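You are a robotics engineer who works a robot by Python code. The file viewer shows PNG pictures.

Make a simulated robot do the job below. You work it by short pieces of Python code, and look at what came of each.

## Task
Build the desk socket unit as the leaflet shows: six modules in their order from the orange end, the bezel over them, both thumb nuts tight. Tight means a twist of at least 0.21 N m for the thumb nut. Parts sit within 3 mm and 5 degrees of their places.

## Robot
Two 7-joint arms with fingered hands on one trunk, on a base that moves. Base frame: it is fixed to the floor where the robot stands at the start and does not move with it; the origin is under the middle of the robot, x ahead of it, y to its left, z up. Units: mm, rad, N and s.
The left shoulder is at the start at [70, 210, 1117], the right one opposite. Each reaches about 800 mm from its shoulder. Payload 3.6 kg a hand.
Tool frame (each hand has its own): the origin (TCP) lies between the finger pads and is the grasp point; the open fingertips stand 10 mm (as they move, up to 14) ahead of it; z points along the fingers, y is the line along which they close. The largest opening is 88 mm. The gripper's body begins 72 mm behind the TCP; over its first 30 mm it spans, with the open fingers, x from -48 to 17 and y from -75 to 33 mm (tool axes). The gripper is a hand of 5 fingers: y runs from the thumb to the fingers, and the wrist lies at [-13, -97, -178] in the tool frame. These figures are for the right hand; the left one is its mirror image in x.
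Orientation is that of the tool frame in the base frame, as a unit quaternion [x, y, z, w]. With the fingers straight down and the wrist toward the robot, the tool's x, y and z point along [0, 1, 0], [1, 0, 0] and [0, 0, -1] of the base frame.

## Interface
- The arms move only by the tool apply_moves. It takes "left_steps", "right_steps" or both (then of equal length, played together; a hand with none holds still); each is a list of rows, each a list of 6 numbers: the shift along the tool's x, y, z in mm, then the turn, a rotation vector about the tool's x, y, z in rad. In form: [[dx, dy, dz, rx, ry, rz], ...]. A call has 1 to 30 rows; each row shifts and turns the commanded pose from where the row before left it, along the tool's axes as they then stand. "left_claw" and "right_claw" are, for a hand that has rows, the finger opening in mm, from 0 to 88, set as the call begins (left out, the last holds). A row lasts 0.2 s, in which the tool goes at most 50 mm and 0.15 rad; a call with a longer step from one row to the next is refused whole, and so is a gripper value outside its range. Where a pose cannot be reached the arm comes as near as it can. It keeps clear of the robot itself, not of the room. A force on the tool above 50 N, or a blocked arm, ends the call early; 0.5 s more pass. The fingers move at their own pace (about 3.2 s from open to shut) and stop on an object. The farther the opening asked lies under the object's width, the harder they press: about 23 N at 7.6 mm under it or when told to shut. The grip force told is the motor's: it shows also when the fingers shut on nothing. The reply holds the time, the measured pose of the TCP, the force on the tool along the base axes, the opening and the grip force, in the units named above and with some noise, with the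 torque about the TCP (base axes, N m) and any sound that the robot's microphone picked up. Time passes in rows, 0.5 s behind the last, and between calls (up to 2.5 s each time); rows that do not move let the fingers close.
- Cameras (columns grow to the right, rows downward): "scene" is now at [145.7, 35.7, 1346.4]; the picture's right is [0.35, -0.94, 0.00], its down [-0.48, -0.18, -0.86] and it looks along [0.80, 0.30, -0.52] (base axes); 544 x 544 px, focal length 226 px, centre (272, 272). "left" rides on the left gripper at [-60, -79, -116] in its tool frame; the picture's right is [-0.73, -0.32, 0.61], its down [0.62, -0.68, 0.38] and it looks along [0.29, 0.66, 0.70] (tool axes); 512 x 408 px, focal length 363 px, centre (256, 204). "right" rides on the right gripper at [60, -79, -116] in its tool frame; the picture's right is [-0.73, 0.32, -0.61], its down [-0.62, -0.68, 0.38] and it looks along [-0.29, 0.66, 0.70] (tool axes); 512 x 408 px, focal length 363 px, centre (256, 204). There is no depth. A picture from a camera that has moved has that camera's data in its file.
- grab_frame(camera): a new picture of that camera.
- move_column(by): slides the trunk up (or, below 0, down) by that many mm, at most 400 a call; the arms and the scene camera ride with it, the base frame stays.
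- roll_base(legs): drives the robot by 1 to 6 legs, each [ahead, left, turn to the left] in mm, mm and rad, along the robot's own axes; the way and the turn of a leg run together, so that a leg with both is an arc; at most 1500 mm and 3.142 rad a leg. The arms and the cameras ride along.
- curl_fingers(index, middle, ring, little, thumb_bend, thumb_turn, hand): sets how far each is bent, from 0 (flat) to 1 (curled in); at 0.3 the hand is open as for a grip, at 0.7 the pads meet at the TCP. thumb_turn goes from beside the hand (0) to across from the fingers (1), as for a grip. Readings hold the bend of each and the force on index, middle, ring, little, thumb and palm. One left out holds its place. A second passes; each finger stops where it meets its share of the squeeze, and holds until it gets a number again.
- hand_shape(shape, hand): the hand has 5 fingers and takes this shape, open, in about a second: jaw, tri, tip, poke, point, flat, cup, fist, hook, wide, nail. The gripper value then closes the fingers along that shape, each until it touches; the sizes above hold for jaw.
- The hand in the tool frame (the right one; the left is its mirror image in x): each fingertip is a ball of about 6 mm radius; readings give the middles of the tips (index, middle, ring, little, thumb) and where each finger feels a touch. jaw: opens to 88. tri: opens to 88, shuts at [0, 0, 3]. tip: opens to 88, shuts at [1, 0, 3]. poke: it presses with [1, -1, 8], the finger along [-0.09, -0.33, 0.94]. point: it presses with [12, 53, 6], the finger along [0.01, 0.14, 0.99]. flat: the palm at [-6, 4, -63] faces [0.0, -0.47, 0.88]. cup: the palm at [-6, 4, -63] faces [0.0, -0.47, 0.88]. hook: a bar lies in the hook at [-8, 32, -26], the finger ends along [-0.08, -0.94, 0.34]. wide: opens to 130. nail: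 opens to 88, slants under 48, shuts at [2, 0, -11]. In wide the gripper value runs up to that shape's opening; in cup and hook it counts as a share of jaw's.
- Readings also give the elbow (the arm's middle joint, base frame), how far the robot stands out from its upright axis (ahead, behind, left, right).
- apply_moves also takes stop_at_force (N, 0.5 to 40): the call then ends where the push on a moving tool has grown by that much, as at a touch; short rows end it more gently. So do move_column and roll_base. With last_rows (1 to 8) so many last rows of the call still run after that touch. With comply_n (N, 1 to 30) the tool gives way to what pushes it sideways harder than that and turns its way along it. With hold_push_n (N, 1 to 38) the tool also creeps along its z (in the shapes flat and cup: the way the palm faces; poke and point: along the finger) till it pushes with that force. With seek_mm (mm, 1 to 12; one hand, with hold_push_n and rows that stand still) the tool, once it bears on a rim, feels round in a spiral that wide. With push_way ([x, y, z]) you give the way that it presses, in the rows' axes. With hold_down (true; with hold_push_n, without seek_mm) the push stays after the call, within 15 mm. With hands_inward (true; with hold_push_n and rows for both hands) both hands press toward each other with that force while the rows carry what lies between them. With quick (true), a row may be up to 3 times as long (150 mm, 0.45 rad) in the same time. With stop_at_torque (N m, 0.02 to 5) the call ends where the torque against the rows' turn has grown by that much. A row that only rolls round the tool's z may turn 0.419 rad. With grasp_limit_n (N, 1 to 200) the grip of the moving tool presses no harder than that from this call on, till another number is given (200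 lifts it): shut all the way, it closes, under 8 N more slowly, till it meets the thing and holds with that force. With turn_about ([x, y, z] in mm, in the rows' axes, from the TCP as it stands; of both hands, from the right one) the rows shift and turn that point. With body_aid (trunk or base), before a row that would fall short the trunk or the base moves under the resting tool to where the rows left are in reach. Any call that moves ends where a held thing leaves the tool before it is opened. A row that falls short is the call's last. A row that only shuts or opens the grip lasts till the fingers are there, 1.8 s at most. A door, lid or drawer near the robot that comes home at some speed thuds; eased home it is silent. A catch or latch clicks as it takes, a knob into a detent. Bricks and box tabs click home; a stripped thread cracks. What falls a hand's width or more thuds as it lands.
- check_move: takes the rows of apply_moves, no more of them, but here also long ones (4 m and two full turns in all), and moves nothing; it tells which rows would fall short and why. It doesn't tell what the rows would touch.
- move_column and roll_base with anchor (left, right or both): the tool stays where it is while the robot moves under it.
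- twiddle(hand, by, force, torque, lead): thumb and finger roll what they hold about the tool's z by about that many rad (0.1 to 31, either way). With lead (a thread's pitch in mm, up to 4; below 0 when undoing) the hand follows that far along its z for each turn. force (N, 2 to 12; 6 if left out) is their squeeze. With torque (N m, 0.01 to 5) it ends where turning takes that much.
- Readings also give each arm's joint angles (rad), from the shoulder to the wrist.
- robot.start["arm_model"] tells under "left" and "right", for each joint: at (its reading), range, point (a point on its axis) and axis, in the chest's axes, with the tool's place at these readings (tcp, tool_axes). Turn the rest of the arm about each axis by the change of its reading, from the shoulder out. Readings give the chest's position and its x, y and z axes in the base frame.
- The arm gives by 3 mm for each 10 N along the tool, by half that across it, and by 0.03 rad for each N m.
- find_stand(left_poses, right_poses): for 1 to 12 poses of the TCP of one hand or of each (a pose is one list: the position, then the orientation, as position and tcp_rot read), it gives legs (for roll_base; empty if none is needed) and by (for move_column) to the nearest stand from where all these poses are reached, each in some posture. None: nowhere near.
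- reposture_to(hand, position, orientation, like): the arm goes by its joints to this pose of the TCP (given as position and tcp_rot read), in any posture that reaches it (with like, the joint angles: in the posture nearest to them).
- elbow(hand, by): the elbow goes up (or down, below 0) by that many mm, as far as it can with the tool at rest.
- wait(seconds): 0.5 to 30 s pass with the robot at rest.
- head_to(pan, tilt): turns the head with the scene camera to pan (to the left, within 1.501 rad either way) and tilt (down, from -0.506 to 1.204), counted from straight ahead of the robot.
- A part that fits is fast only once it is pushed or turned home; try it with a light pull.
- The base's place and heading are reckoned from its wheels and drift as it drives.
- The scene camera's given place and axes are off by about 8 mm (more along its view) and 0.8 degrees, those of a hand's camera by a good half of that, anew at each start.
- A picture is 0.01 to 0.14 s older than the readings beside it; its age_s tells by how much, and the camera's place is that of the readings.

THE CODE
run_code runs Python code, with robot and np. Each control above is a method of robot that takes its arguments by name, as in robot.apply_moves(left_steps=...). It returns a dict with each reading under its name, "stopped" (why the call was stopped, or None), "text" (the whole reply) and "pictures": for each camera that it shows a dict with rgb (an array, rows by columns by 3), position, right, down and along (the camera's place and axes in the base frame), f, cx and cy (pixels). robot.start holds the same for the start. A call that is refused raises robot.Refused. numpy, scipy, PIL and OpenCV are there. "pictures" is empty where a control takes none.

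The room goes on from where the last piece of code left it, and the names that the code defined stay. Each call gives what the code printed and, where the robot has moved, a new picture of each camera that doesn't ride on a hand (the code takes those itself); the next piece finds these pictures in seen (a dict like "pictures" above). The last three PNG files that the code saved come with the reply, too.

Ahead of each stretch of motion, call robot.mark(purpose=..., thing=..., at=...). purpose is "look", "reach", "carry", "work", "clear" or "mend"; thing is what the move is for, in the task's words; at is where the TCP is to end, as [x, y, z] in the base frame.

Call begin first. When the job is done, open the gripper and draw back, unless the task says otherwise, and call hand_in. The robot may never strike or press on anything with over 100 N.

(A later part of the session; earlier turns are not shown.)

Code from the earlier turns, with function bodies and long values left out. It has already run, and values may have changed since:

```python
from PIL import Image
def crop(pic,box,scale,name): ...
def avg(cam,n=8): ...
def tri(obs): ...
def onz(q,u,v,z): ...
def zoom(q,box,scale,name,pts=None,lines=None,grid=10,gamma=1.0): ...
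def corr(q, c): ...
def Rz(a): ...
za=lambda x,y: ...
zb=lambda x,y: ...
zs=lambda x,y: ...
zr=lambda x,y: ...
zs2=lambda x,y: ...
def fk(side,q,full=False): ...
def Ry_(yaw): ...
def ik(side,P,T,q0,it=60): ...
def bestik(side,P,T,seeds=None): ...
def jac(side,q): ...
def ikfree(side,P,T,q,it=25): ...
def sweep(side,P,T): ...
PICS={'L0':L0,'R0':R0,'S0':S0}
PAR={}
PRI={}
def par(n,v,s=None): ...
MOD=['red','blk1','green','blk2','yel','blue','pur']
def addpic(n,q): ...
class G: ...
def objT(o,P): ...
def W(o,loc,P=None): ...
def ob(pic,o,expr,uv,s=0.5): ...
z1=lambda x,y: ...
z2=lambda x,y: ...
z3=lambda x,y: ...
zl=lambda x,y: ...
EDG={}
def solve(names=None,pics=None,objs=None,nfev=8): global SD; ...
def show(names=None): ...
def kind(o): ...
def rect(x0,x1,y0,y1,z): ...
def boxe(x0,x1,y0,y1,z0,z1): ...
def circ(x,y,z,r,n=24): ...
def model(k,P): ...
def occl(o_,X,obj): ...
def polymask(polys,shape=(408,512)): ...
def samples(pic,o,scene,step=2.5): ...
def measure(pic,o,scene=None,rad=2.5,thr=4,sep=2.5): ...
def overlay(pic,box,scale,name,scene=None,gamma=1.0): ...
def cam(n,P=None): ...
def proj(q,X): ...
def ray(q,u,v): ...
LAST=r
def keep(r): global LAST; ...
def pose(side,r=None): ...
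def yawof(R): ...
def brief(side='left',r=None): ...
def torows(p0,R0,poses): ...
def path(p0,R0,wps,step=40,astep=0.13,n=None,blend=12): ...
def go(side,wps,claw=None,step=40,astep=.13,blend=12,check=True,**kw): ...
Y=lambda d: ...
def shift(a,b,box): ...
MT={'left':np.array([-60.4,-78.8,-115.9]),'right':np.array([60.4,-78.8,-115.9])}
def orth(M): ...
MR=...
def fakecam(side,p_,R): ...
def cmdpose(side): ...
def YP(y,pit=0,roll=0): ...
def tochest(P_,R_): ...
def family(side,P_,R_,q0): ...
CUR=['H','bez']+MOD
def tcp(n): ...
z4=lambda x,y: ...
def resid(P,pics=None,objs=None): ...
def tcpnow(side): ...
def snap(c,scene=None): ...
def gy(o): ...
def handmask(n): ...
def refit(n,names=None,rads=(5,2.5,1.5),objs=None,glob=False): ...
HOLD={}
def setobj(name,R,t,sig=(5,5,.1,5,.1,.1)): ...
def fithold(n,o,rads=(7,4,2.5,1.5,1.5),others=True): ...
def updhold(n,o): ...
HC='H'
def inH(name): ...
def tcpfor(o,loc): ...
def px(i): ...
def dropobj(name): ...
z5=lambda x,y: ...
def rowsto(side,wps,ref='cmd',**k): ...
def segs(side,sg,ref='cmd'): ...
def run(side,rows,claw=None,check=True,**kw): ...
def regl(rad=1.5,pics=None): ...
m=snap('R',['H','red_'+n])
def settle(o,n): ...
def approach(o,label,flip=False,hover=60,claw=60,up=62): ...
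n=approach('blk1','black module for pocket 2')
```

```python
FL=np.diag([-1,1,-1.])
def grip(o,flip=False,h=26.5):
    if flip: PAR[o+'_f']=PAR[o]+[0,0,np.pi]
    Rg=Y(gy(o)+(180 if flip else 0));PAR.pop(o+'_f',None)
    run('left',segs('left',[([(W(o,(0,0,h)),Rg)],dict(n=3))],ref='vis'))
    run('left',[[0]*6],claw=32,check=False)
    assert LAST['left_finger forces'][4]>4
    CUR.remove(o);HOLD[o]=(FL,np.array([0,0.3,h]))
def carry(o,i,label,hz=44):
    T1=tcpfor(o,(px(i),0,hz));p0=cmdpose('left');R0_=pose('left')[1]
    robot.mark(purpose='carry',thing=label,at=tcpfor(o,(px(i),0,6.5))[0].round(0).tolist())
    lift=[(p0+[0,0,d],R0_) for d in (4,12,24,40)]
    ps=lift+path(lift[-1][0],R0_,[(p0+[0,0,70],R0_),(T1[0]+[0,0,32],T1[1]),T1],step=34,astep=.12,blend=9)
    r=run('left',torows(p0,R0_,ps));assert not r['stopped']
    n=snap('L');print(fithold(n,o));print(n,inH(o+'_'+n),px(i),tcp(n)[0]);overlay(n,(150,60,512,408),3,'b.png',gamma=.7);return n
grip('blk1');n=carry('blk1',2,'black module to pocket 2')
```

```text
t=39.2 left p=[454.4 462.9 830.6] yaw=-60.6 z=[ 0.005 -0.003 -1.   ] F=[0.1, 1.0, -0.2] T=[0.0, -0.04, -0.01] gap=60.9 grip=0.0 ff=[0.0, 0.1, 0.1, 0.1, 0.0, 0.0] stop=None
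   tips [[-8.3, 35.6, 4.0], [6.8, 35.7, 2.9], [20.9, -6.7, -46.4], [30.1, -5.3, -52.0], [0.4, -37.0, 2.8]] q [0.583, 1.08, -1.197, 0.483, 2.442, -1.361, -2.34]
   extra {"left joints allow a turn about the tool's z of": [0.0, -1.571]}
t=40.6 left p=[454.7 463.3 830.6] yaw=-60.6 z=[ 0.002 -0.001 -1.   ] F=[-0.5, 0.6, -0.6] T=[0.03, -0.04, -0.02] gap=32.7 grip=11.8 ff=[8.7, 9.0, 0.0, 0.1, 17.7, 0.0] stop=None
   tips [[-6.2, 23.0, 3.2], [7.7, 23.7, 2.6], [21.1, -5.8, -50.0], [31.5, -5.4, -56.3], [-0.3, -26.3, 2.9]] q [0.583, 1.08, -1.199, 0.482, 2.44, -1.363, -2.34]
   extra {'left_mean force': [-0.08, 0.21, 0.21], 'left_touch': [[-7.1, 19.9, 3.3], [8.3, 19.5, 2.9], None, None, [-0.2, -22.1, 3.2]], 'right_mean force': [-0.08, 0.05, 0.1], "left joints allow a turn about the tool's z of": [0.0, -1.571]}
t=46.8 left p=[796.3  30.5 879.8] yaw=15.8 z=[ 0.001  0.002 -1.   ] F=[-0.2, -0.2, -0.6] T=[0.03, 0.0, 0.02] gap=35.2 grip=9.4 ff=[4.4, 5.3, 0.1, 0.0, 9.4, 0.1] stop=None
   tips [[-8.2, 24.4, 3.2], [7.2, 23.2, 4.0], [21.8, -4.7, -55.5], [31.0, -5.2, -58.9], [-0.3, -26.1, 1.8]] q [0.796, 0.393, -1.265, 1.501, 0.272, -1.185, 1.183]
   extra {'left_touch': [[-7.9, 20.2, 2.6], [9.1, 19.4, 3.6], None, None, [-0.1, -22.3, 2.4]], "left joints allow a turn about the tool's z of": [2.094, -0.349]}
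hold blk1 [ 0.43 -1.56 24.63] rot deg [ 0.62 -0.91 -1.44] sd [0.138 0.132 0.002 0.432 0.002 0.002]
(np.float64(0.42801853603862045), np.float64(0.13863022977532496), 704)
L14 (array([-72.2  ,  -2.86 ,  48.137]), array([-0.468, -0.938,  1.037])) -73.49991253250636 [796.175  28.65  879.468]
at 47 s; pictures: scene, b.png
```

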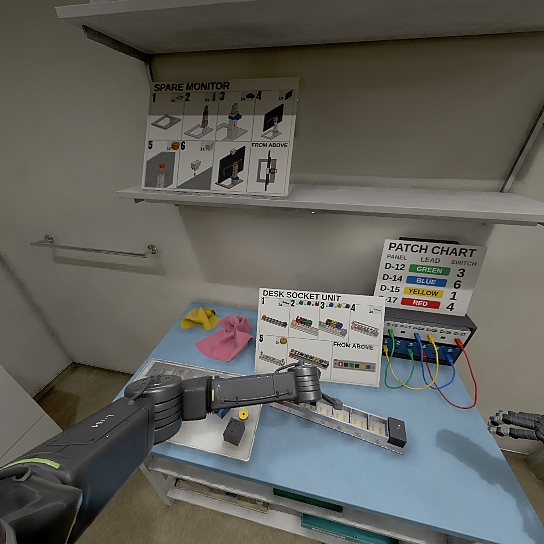

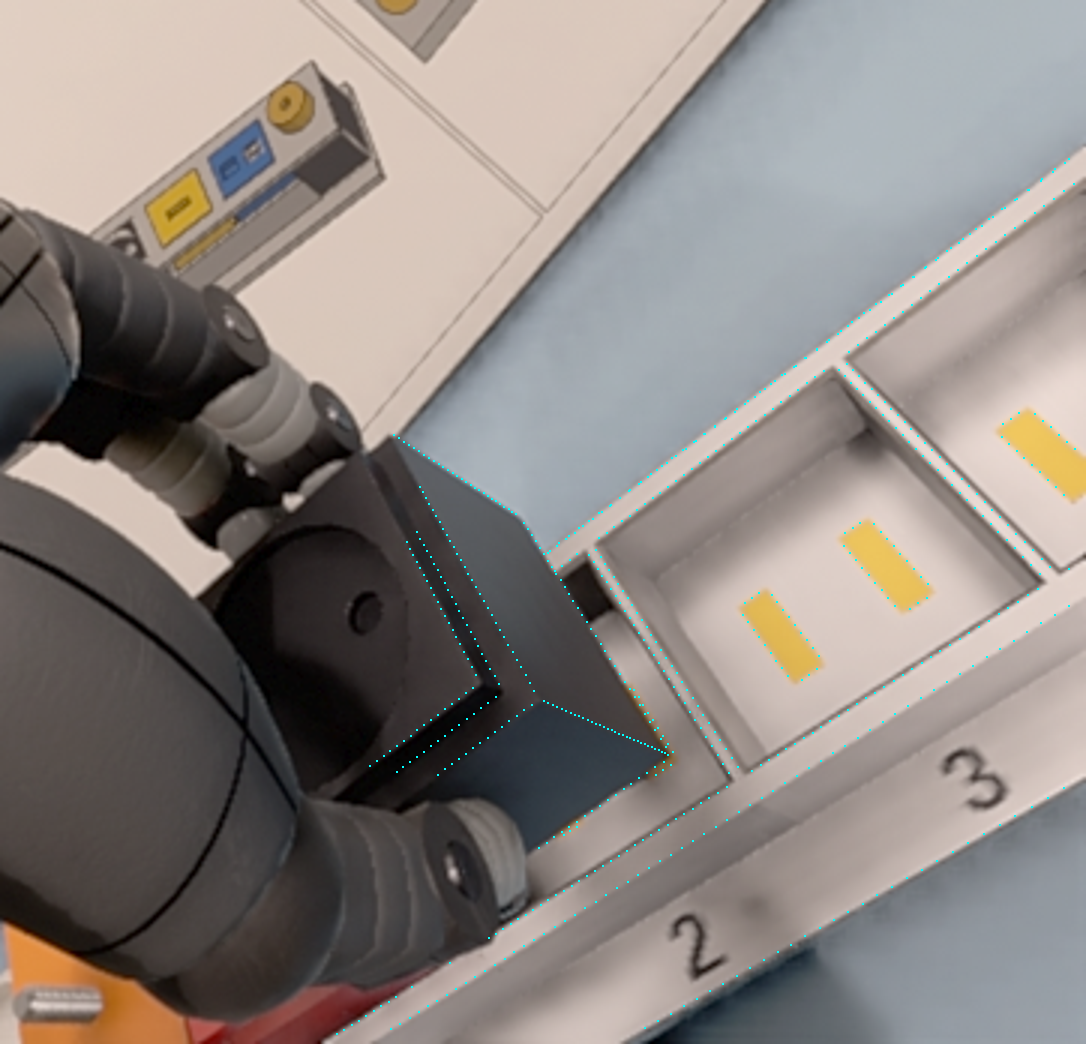

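```python
def insert(o,i,label):
    run('left',segs('left',[([tcpfor(o,(px(i),0,35)),tcpfor(o,(px(i),0,26))],dict(n=4,blend=2))],ref='vis'))
    n=snap('L');res=fithold(n,o,rads=(4,2.5,1.5,1.5));e,a=inH(o+'_'+n);print(res,n,e-[px(i),0,0],a)
    overlay(n,(150,60,512,408),3,'a.png',gamma=.7)
    assert np.abs(e[:2]-[px(i),0]).max()<1.6 and np.abs(a).max()<1.6 and res[0]<.65
    zend=33-HOLD[o][1][2]
    r=run('left',segs('left',[([tcpfor(o,(px(i),0,e[2]-2)),tcpfor(o,(px(i),0,zend))],dict(n=5,blend=0))],ref='vis'),stop_at_force=4)
    n=snap('L');res=fithold(n,o,rads=(4,2.5,1.5,1.5));e,a=inH(o+'_'+n);print(res,n,e-[px(i),0,0],a)
    overlay(n,(150,60,512,408),3,'a.png',gamma=.7)
    assert e[2]<14
    robot.mark(purpose='clear',thing=label,at=tcpnow('left')[0].round(0).tolist())
    run('left',[[0]*6],claw=54,check=False)
    HOLD[o]=(HOLD[o][0],HOLD[o][1]+[0,0,e[2]-1.8])
    n=snap('L');res=fithold(n,o,rads=(5,2.5,1.5,1.5));e,a=inH(o+'_'+n);print('SETTLED',res,n,e-[px(i),0,0],a)
    overlay(n,(150,60,512,408),3,'b.png',gamma=.7);settle(o,n);return n
n=insert('blk1',2,'black module')
```

```text
t=48.2 left p=[795.3  32.2 856.3] yaw=14.9 z=[ 0.005  0.016 -1.   ] F=[0.2, -0.1, -1.2] T=[0.03, 0.02, 0.0] gap=35.2 grip=9.9 ff=[4.4, 5.3, 0.0, 0.0, 9.7, 0.1] stop=None
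   tips [[-7.5, 24.4, 4.5], [7.2, 23.2, 4.0], [21.8, -4.7, -55.5], [31.0, -5.2, -58.9], [-0.3, -26.1, 1.8]] q [0.771, 0.374, -1.281, 1.428, 0.237, -1.119, 1.176]
   extra {'left_touch': [[-8.0, 19.7, 4.6], [8.6, 19.1, 4.5], None, None, [-0.3, -22.5, 2.5]], "left joints allow a turn about the tool's z of": [0.873, -1.571]}
hold blk1 [ 0.04 -2.57 23.52] rot deg [ 1.15 -0.81 -1.26] sd [0.133 0.129 0.002 0.427 0.002 0.002]
(np.float64(0.3645843857201587), np.float64(0.14749255384830748), 636) L15 [-1.41  -2.336 25.318] [-0.733 -0.069 -0.031]
Traceback (most recent call last):
  File "code37", line 17, in <module>
    n=insert('blk1',2,'black module')
  File "code37", line 6, in insert
    assert np.abs(e[:2]-[px(i),0]).max()<1.6 and np.abs(a).max()<1.6 and res[0]<.65
           ^^^^^^^^^^^^^^^^^^^^^^^^^^^^^^^^^^^^^^^^^^^^^^^^^^^^^^^^^^^^^^^^^^^^^^^^
AssertionError
at 48 s; pictures: scene, a.png
```

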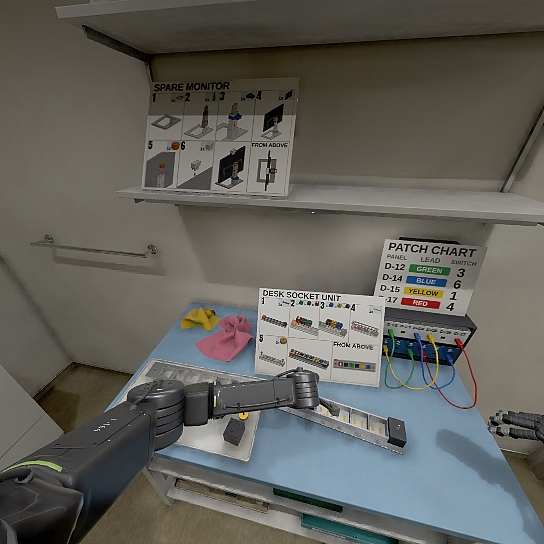

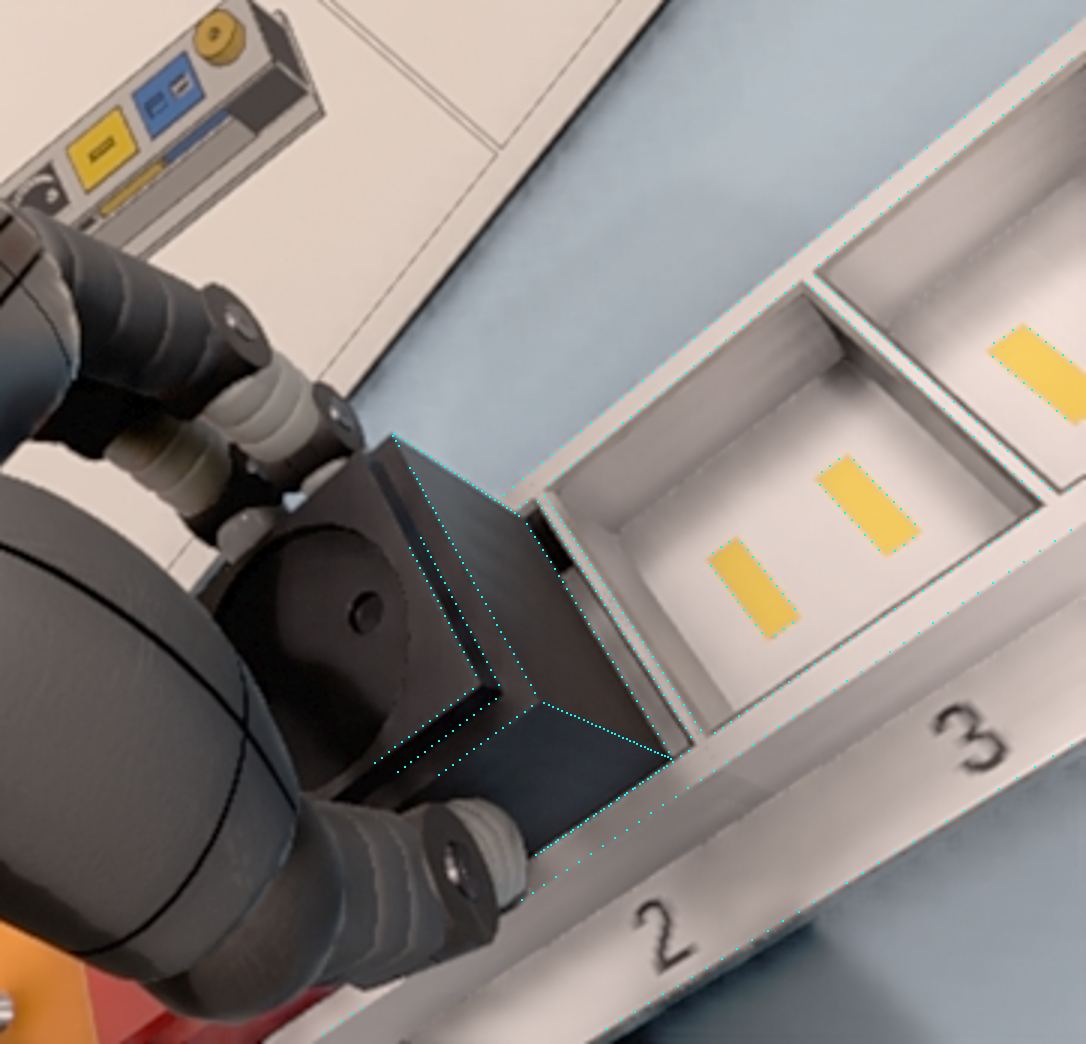

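```python
HP={};HZ={'blk1':25.3};TOUCH={'blk1':[-1.25,-1.5]}
_res1=resid
def resid(P,pics=None,objs=None):
    out=[_res1(P,pics,objs)]
    for name,(pic,y,z) in HP.items():
        if (pics and pic not in pics) or name not in P: continue
        q=corr(PICS[pic],P['e'+pic]);R=np.stack([q['right'],q['down'],q['along']],1)@MR['left'].T;p_=q['position']-R@MT['left']
        c=R.T@(W(name,(0,0,22),P)-p_);out.append(np.r_[[c[1]-y]*50,[c[2]+22-z]*20])
    return np.concatenate(out)
def touchmid(o):
    t=LAST.get('left_touch')
    if t and t[0] and t[1] and t[4]: TOUCH.setdefault(o,[]).append(((t[0][1]+t[1][1])/2+t[4][1])/2)
    return np.mean(TOUCH[o][-2:])
def lookheld(o,i,rads=(4,2.5,1.5,1.5),n=None,name='a.png'):
    n=n or snap('L');HP[o+'_'+n]=(n,touchmid(o),HZ[o]);res=fithold(n,o,rads=rads);e,a=inH(o+'_'+n);e=e-[px(i),0,0];print('  LOOK',n,np.round(res,2),e,a)
    overlay(n,(150,60,512,408),3,name,gamma=.7);return n,e,a,res
def finish(o,i,label,e):
    zend=33-HOLD[o][1][2]
    r=run('left',segs('left',[([tcpfor(o,(px(i),0,max(e[2]-1,24.2)))],dict(n=2)),([tcpfor(o,(px(i),0,zend))],dict(n=4))],ref='vis'),stop_at_force=4)
    n,e,a,res=lookheld(o,i)
    assert e[2]<14
    robot.mark(purpose='clear',thing=label,at=tcpnow('left')[0].round(0).tolist())
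    run('left',[[0]*6],claw=54,check=False)
    HOLD[o]=(HOLD[o][0],HOLD[o][1]+[0,0,e[2]-1.8])
    n=snap('L');res=fithold(n,o,rads=(5,2.5,1.5,1.5));e,a=inH(o+'_'+n);print('SETTLED',res,n,e-[px(i),0,0],a)
    overlay(n,(150,60,512,408),3,'b.png',gamma=.7);settle(o,n);return n
n,e,a,res=lookheld('blk1',2,n='L15')
n=finish('blk1',2,'black module',e)
```

```text
hold blk1 [ 0.29 -2.08 24.95] rot deg [ 1.45 -1.11 -1.06] sd [0.072 0.066 0.002 0.19  0.002 0.002]
  LOOK L15 [  0.38   0.15 711.  ] [-1.667 -1.832 23.894] [-1.032 -0.365 -0.228]
t=49.7 left p=[799.7  30.7 854.3] yaw=15.4 z=[ 0.015  0.026 -1.   ] F=[-1.5, 0.0, -1.1] T=[0.0, -0.01, 0.04] gap=35.2 grip=9.9 ff=[4.4, 5.2, 0.0, 0.0, 9.6, 0.0] stop=stopped in row 5 (left hand): the force on the tool changed by as much as was asked; the commanded pose now lies on the row's line, as far along as the tool got
   tips [[-8.4, 22.9, 3.4], [7.2, 23.2, 4.0], [21.8, -4.7, -55.5], [31.0, -5.2, -58.9], [-0.2, -27.2, 2.4]] q [0.768, 0.358, -1.281, 1.412, 0.208, -1.122, 1.19]
   extra {'left_touch': [[-8.4, 18.6, 3.0], [8.8, 18.6, 2.2], None, None, [0.2, -23.6, 2.4]], "left joints allow a turn about the tool's z of": [0.873, -0.524], 'stopped in row 5 (left hand)': "the force on the tool changed by as much as was asked; the commanded pose now lies on the row's line, as far along as the tool got"}
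hold blk1 [ 0.42 -2.48 25.51] rot deg [ 1.4  -1.11 -0.96] sd [0.081 0.069 0.002 0.185 0.002 0.002]
  LOOK L16 [  0.4    0.17 707.  ] [ 0.872  0.347 20.996] [-0.071  0.098  0.118]
Traceback (most recent call last):
  File "code38", line 29, in <module>
    n=finish('blk1',2,'black module',e)
  File "code38", line 22, in finish
    assert e[2]<14
           ^^^^^^^
AssertionError
at 50 s; pictures: scene, a.png
```

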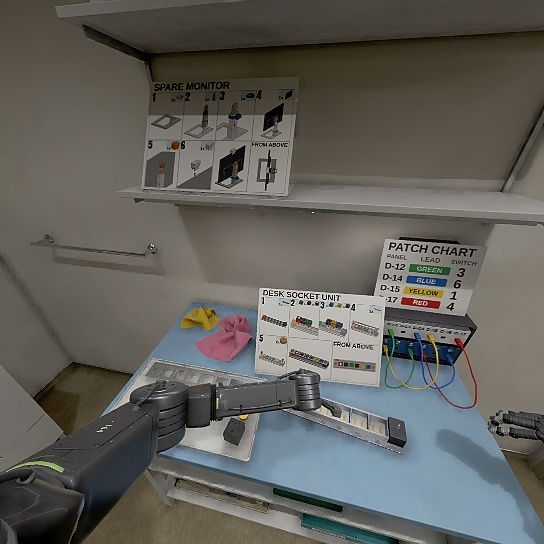

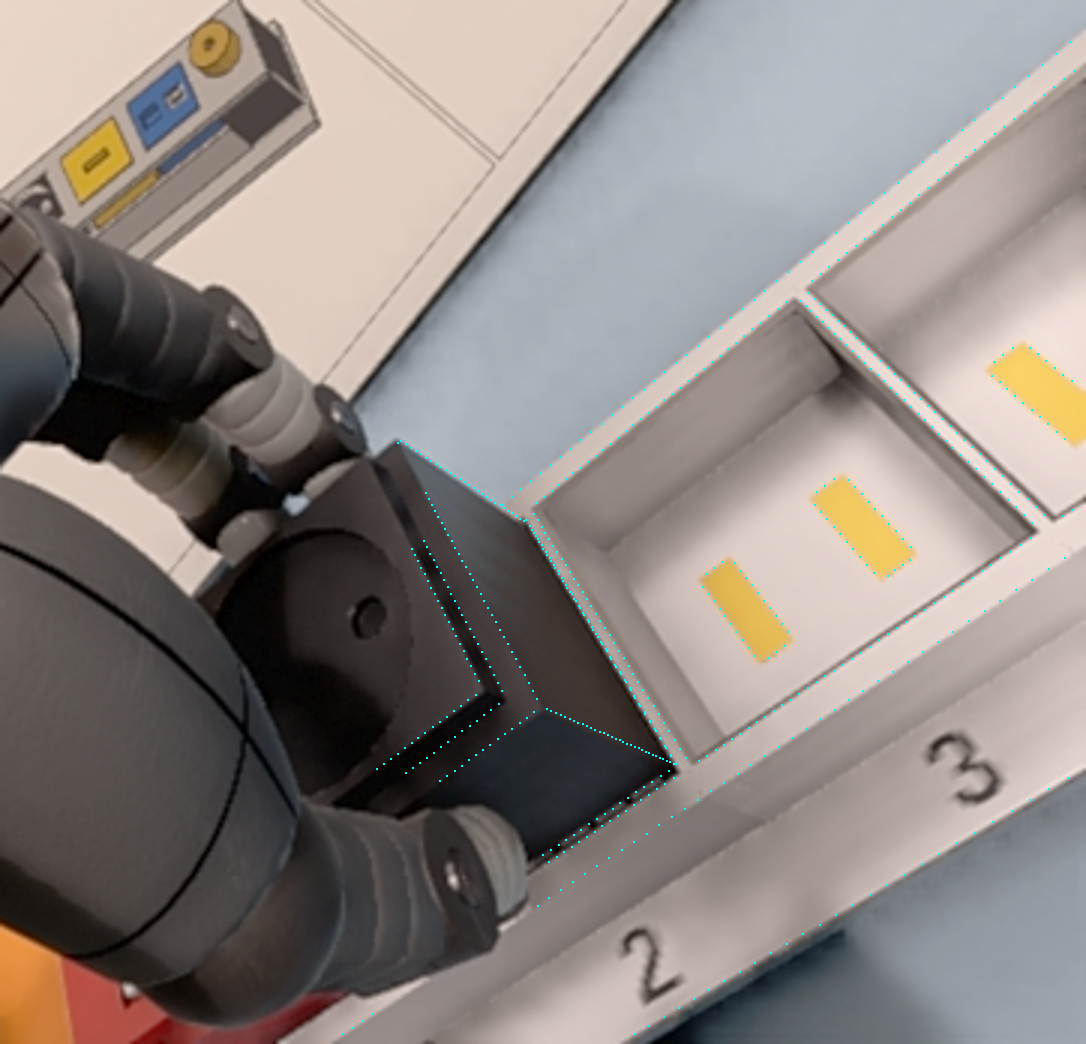

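```python
print(cmdpose('left'),tcpnow('left')[0])
def hrows(side,ds):
    Rh,_=objT(HC,PAR);R=pose(side)[1];return [[float(x) for x in R.T@Rh@np.array(d,float)]+[0,0,0] for d in ds]
run('left',hrows('left',[(-.6,-1.0,-.5),(0,0,-3),(0,0,-5),(0,0,-4.5)]),stop_at_force=6)
n,e,a,res=lookheld('blk1',2)
```

```text
[799.104  29.364 854.231] [799.659  29.523 853.234]
t=51.0 left p=[797.9  29.8 840.5] yaw=15.5 z=[ 0.019  0.028 -0.999] F=[0.6, 0.3, 0.4] T=[0.01, -0.06, -0.01] gap=35.1 grip=9.8 ff=[4.6, 5.5, 0.1, 0.0, 9.0, 0.0] stop=None
   tips [[-8.6, 22.7, 4.0], [7.2, 23.2, 4.0], [21.8, -4.7, -55.5], [31.0, -5.2, -58.9], [-0.2, -27.2, 2.4]] q [0.749, 0.347, -1.286, 1.377, 0.183, -1.087, 1.201]
   extra {'left_touch': [[-8.4, 19.6, 3.5], [8.2, 19.0, 4.1], None, None, [0.3, -23.6, 1.7]], "left joints allow a turn about the tool's z of": [0.873, -0.524]}
hold blk1 [-0.18 -3.23 25.2 ] rot deg [ 2.43 -2.   -1.05] sd [0.191 0.208 0.002 0.213 0.005 0.004]
  LOOK L17 [  0.64   0.16 571.  ] [ 2.099 -1.52   7.699] [-0.996 -0.793  0.243]
at 51 s; pictures: scene, a.png
```

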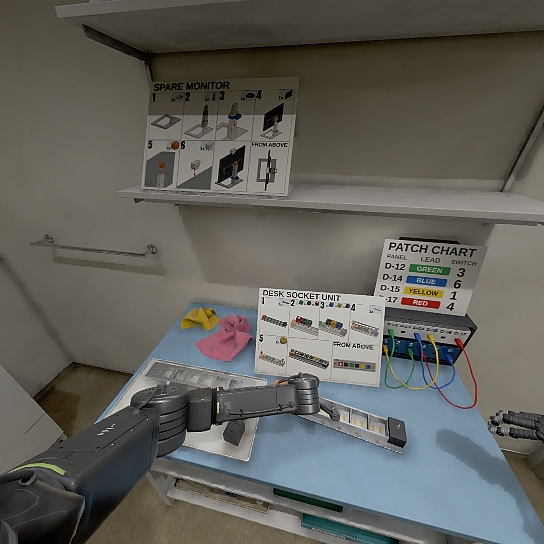

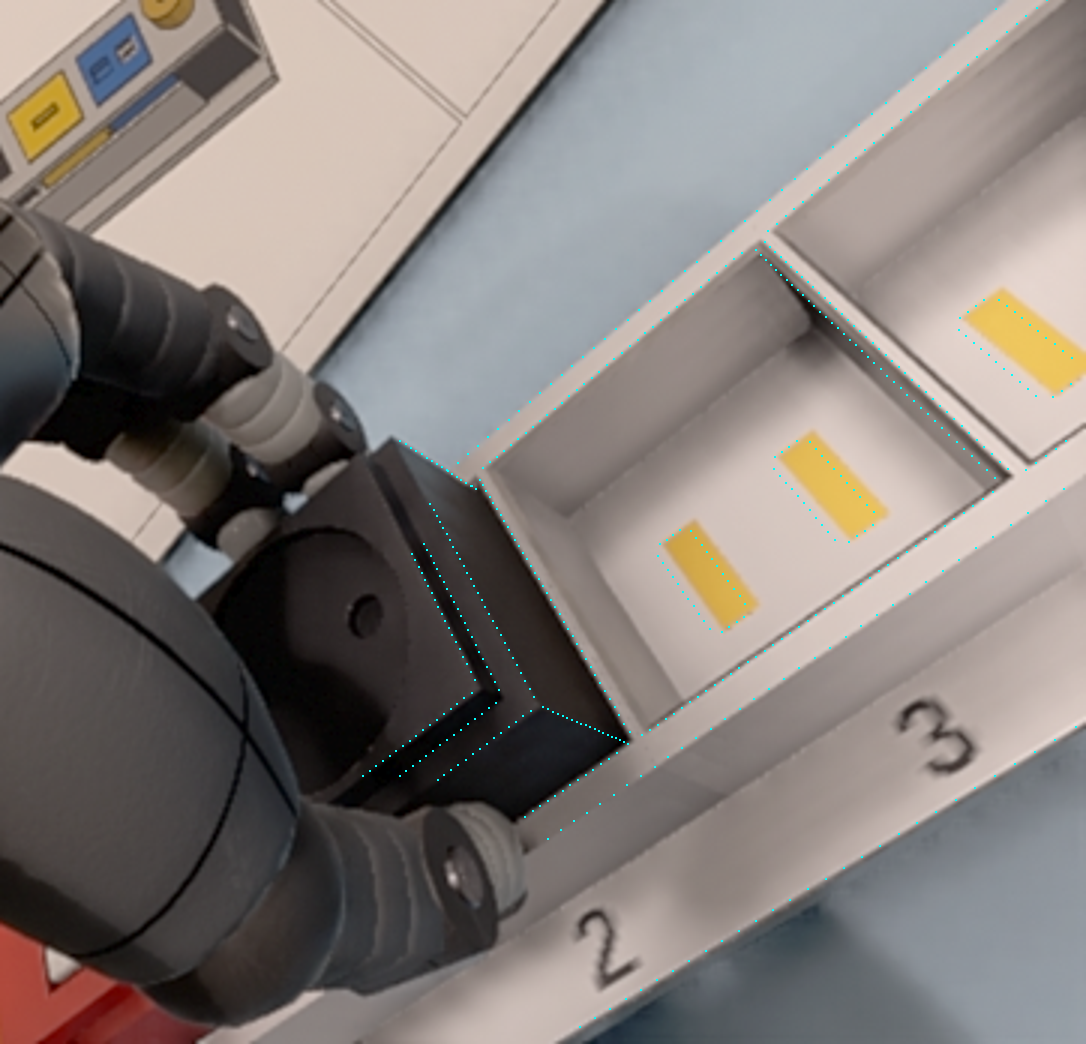

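```python
_meas0=measure
_ed=model('H',PAR)[0];DIV=np.where((np.abs(_ed[:,0,0]-_ed[:,1,0])<1e-6)&(np.abs(_ed[:,0,2]-PAR['hw'][0])<1e-6)&(np.abs(_ed[:,1,2]-PAR['hw'][0])<1e-6))[0]
def measure(pic,o,scene=None,rad=2.5,thr=4,sep=2.5):
    k=_meas0(pic,o,scene,rad,thr,sep)
    if kind(o)=='H' and rad>2 and (pic,o) in EDG and pic[0]=='L':
        e=EDG[(pic,o)];ok=~np.isin(e['idx'],DIV);EDG[(pic,o)]={kk:v[ok] for kk,v in e.items()}
    return k
PAR['eL17'][:]=0
n,e,a,res=lookheld('blk1',2,n='L17',rads=(6,4,2.5,1.5,1.5))
def release(o,i,label,e):
    robot.mark(purpose='clear',thing=label,at=tcpnow('left')[0].round(0).tolist())
    run('left',[[0]*6],claw=54,check=False)
    HOLD[o]=(HOLD[o][0],HOLD[o][1]+[0,0,e[2]-1.8])
    n=snap('L');res=fithold(n,o,rads=(6,4,2.5,1.5,1.5));e,a=inH(o+'_'+n);print('SETTLED',res,n,e-[px(i),0,0],a)
    overlay(n,(150,60,512,408),3,'b.png',gamma=.7);settle(o,n);return n
n=release('blk1',2,'black module',e)
```

```text
hold blk1 [-0.12 -3.   25.25] rot deg [ 2.2  -1.96 -1.01] sd [0.189 0.201 0.002 0.209 0.005 0.004]
  LOOK L17 [  0.33   0.12 674.  ] [ 0.606 -1.294  7.7  ] [-0.768 -0.744  0.196]
t=52.6 left p=[797.7  29.7 840.7] yaw=15.5 z=[ 0.019  0.028 -0.999] F=[-1.3, 0.7, -0.2] T=[0.01, 0.03, -0.02] gap=55.2 grip=0.1 ff=[0.1, 0.1, 0.0, 0.0, 0.0, 0.1] stop=None
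   tips [[-6.4, 32.6, 4.1], [7.9, 32.7, 3.0], [20.9, -6.3, -48.0], [31.2, -6.2, -52.4], [0.1, -34.5, 3.0]] q [0.749, 0.347, -1.286, 1.377, 0.183, -1.089, 1.201]
   extra {'left_mean force': [0.44, -0.04, -0.02], 'right_mean force': [0.13, 0.21, -0.1], "left joints allow a turn about the tool's z of": [0.873, -0.524]}
hold blk1 [ 0.15 -3.12 29.92] rot deg [ 2.31 -1.05 -0.96] sd [0.646 0.463 0.003 0.687 0.004 0.008]
SETTLED (np.float64(0.37477169250655323), np.float64(0.1610621916255581), 653) L18 [ 0.258 -1.535  3.183] [-0.852  0.191  0.179]
at 53 s; pictures: scene, a.png, b.png
```

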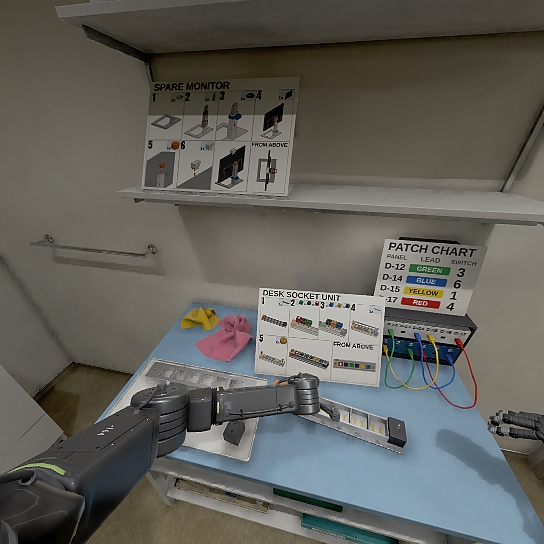

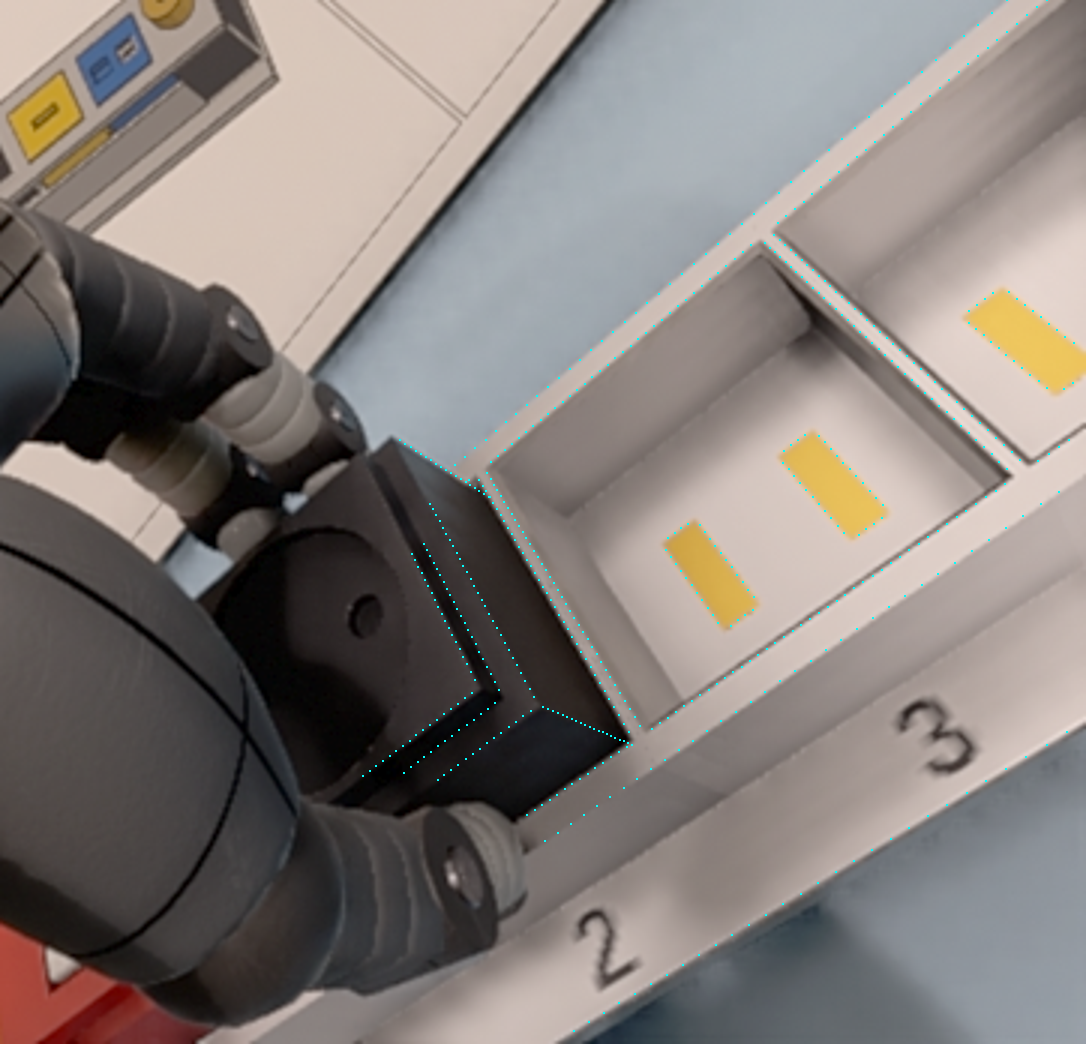

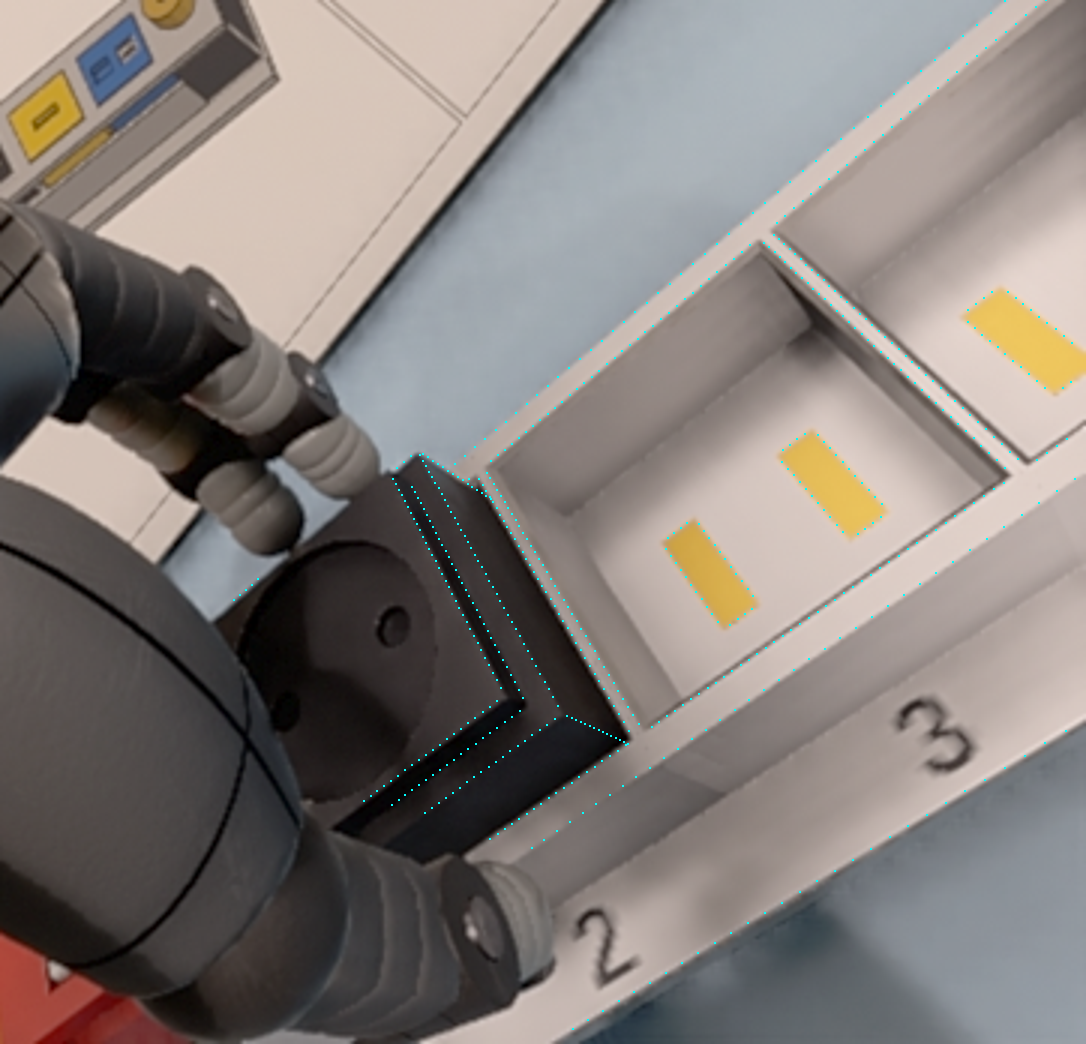

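```python
Rb4=avg('right',3)
robot.mark(purpose='work',thing='black module, pressed home in pocket 2',at=W('H',(px(2),0,49)).round(0).tolist())
HY=np.degrees(PAR['H'][2])+90
run('left',segs('left',[([(W('H',(px(2),0,56)),Y(HY))],dict(n=2))],ref='vis'))
run('left',[[0]*6],claw=14,check=False)
run('left',[[0,0,3,0,0,0]]*5,stop_at_force=14);print(LAST['text'][-300:])
Raf=avg('right',3)
Image.fromarray(np.hstack([Rb4['rgb'][20:110,110:190],Raf['rgb'][20:110,110:190]])).resize((1280,720),Image.BICUBIC).save('a.png')
n=snap('L');print(refit(n,objs=['H'],rads=(6,4,2.5,1.5)));overlay(n,(150,60,512,408),3,'b.png',gamma=.7)
```

```text
t=53.5 left p=[795.5  31.8 865.1] yaw=15.8 z=[ 0.003  0.    -1.   ] F=[0.2, 0.3, 0.5] T=[-0.02, 0.0, -0.01] gap=54.9 grip=0.2 ff=[0.1, 0.0, 0.0, 0.0, 0.0, 0.0] stop=None
   tips [[-6.4, 32.6, 4.1], [7.9, 32.7, 3.0], [21.4, -4.9, -46.7], [31.5, -6.1, -51.8], [0.1, -34.5, 3.0]] q [0.766, 0.382, -1.253, 1.459, 0.244, -1.147, 1.176]
   extra {"left joints allow a turn about the tool's z of": [1.92, -0.349]}
t=55.1 left p=[795.5  31.7 864.9] yaw=15.8 z=[ 0.003  0.    -1.   ] F=[0.3, 0.2, 0.7] T=[0.01, -0.01, 0.0] gap=11.3 grip=0.0 ff=[0.0, 0.0, 0.1, 0.0, 0.0, 0.1] stop=None
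   tips [[-6.8, 10.1, 3.0], [7.3, 10.5, 2.3], [20.8, -6.3, -46.5], [29.8, -6.9, -52.7], [-0.5, -8.7, 1.5]] q [0.766, 0.382, -1.253, 1.459, 0.244, -1.147, 1.176]
   extra {'left_mean force': [-0.12, -0.05, 0.06], 'right_mean force': [-0.06, 0.15, 0.08], "left joints allow a turn about the tool's z of": [1.92, -0.349]}
t=56.7 left p=[795.3  30.4 859.5] yaw=15.8 z=[ 0.002 -0.001 -1.   ] F=[-1.0, 1.2, 2.3] T=[-0.04, 0.0, 0.0] gap=13.8 grip=0.1 ff=[0.0, 0.0, 0.0, 0.0, 2.1, 0.1] stop=stopped in row 5 (left hand): the force on the tool changed by as much as was asked; the commanded pose now lies on the row's line, as far along as the tool got
   tips [[-7.6, 12.6, 3.1], [6.9, 13.0, 2.9], [20.8, -6.3, -46.3], [30.1, -6.5, -51.5], [1.7, -14.2, 2.6]] q [0.759, 0.37, -1.251, 1.436, 0.239, -1.134, 1.173]
   extra {'left_touch': [None, None, None, None, [-2.2, -17.1, 9.7]], "left joints allow a turn about the tool's z of": [1.92, -1.571], 'stopped in row 5 (left hand)': "the force on the tool changed by as much as was asked; the commanded pose now lies on the row's line, as far along as the tool got"}
, -170.3, 1301.8]
chest axes: [[0.9653, 0.2611, -0.0025], [-0.2611, 0.9653, 0.0012], [0.0028, -0.0005, 1.0]]
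head pan, tilt: [0.356, 0.541]
stopped in row 5 (left hand): the force on the tool changed by as much as was asked; the commanded pose now lies on the row's line, as far along as the tool got
(np.float64(0.22683264247953724), np.float64(0.1410790299813235), 495)
at 57 s; pictures: scene, a.png, b.png
```

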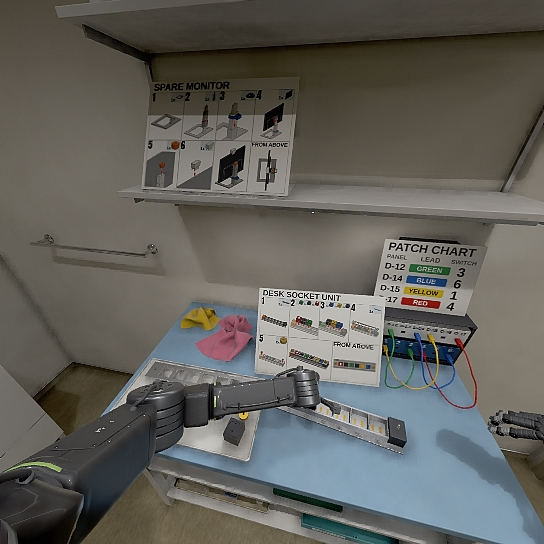

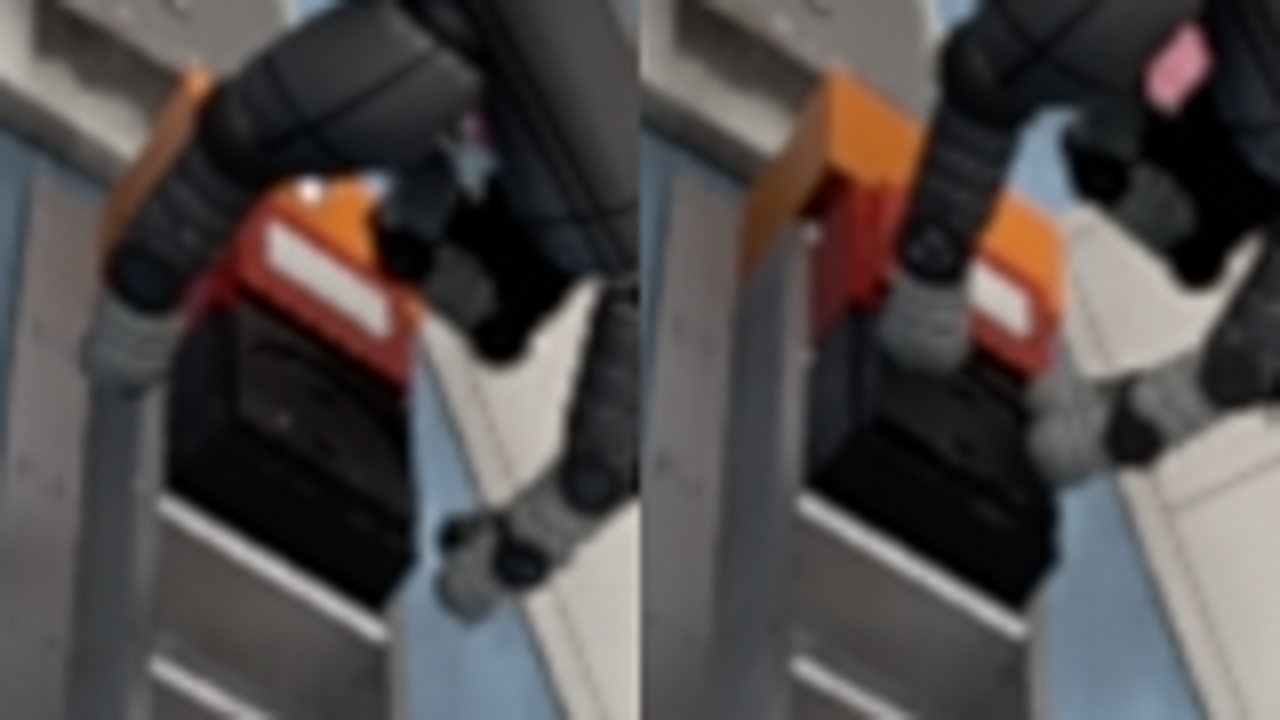

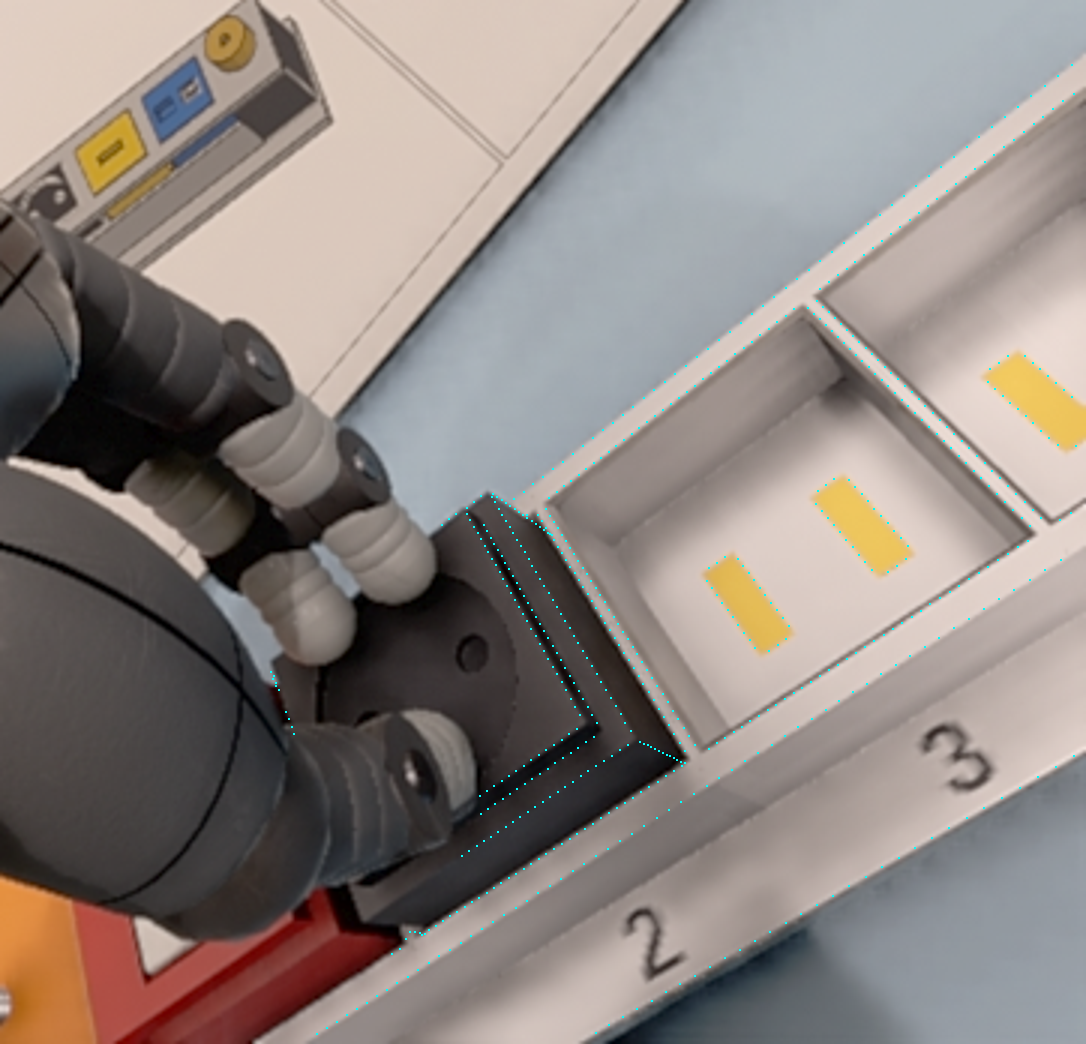

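```python
def lookheld(o,i,rads=(6,4,2.5,1.5,1.5),n=None,name='a.png'):
    n=n or snap('L');HP[o+'_'+n]=(n,touchmid(o),HZ[o]);res=fithold(n,o,rads=rads);e,a=inH(o+'_'+n);e=e-[px(i),0,0]
    print('  LOOK',n,np.round(res,2),e,a,'true-cmd',objT(HC,PAR)[0].T@(tcp(n)[0]-cmdpose('left')))
    overlay(n,(150,60,512,408),3,name,gamma=.7);return n,e,a,res
def grip(o,flip=False,h=27):
    Rg=Y(gy(o)+(180 if flip else 0))
    r1=run('left',segs('left',[([(W(o,(0,0,h)),Rg)],dict(n=3))],ref='cmd'))
    r2=run('left',[[0]*6],claw=32,check=False)
    assert LAST['left_finger forces'][4]>4
    HZ[o]=(r1['left_position'][2]+r2['left_position'][2])/2-PAR['ztr'][0]+.2
    CUR.remove(o);HOLD[o]=(FL,np.array([0,touchmid(o),HZ[o]]))
def carry(o,i,label,hz=44):
    T1=tcpfor(o,(px(i),0,hz));p0=cmdpose('left');R0_=pose('left')[1]
    robot.mark(purpose='carry',thing=label,at=tcpfor(o,(px(i),0,6.5))[0].round(0).tolist())
    lift=[(p0+[0,0,d],R0_) for d in (4,12,24,40)]
    ps=lift+path(lift[-1][0],R0_,[(p0+[0,0,70],R0_),(T1[0]+[0,0,32],T1[1]),T1],step=34,astep=.12,blend=9)
    r=run('left',torows(p0,R0_,ps));assert not r['stopped']
    return lookheld(o,i,rads=(7,4,2.5,1.5,1.5),name='b.png')
n=approach('green','green module',up=38)
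```

```text
t=60.4 left p=[600.9 310.6 866. ] yaw=-15.3 z=[ 0.002  0.001 -1.   ] F=[0.2, -0.1, -0.8] T=[0.02, -0.02, -0.03] gap=60.8 grip=0.1 ff=[0.0, 0.0, 0.0, 0.1, 0.1, 0.0] stop=None
   tips [[-7.6, 35.9, 3.3], [7.3, 36.5, 2.5], [20.8, -6.3, -46.3], [30.1, -6.5, -51.5], [0.1, -37.2, 3.4]] q [0.695, 1.323, -1.391, 1.646, 1.536, -0.288, -0.354]
   extra {"left joints allow a turn about the tool's z of": [0.0, 0.0]}
(np.float64(1.0423105405049176), np.float64(0.3578896266243576), 1038)
(np.float64(0.46378107139488395), np.float64(0.25974718183858947), 1024)
L20 [598.881 312.942  -1.845] [600.842 310.965 865.499] [598.235 313.22  864.858]
at 60 s; pictures: scene, a.png
```

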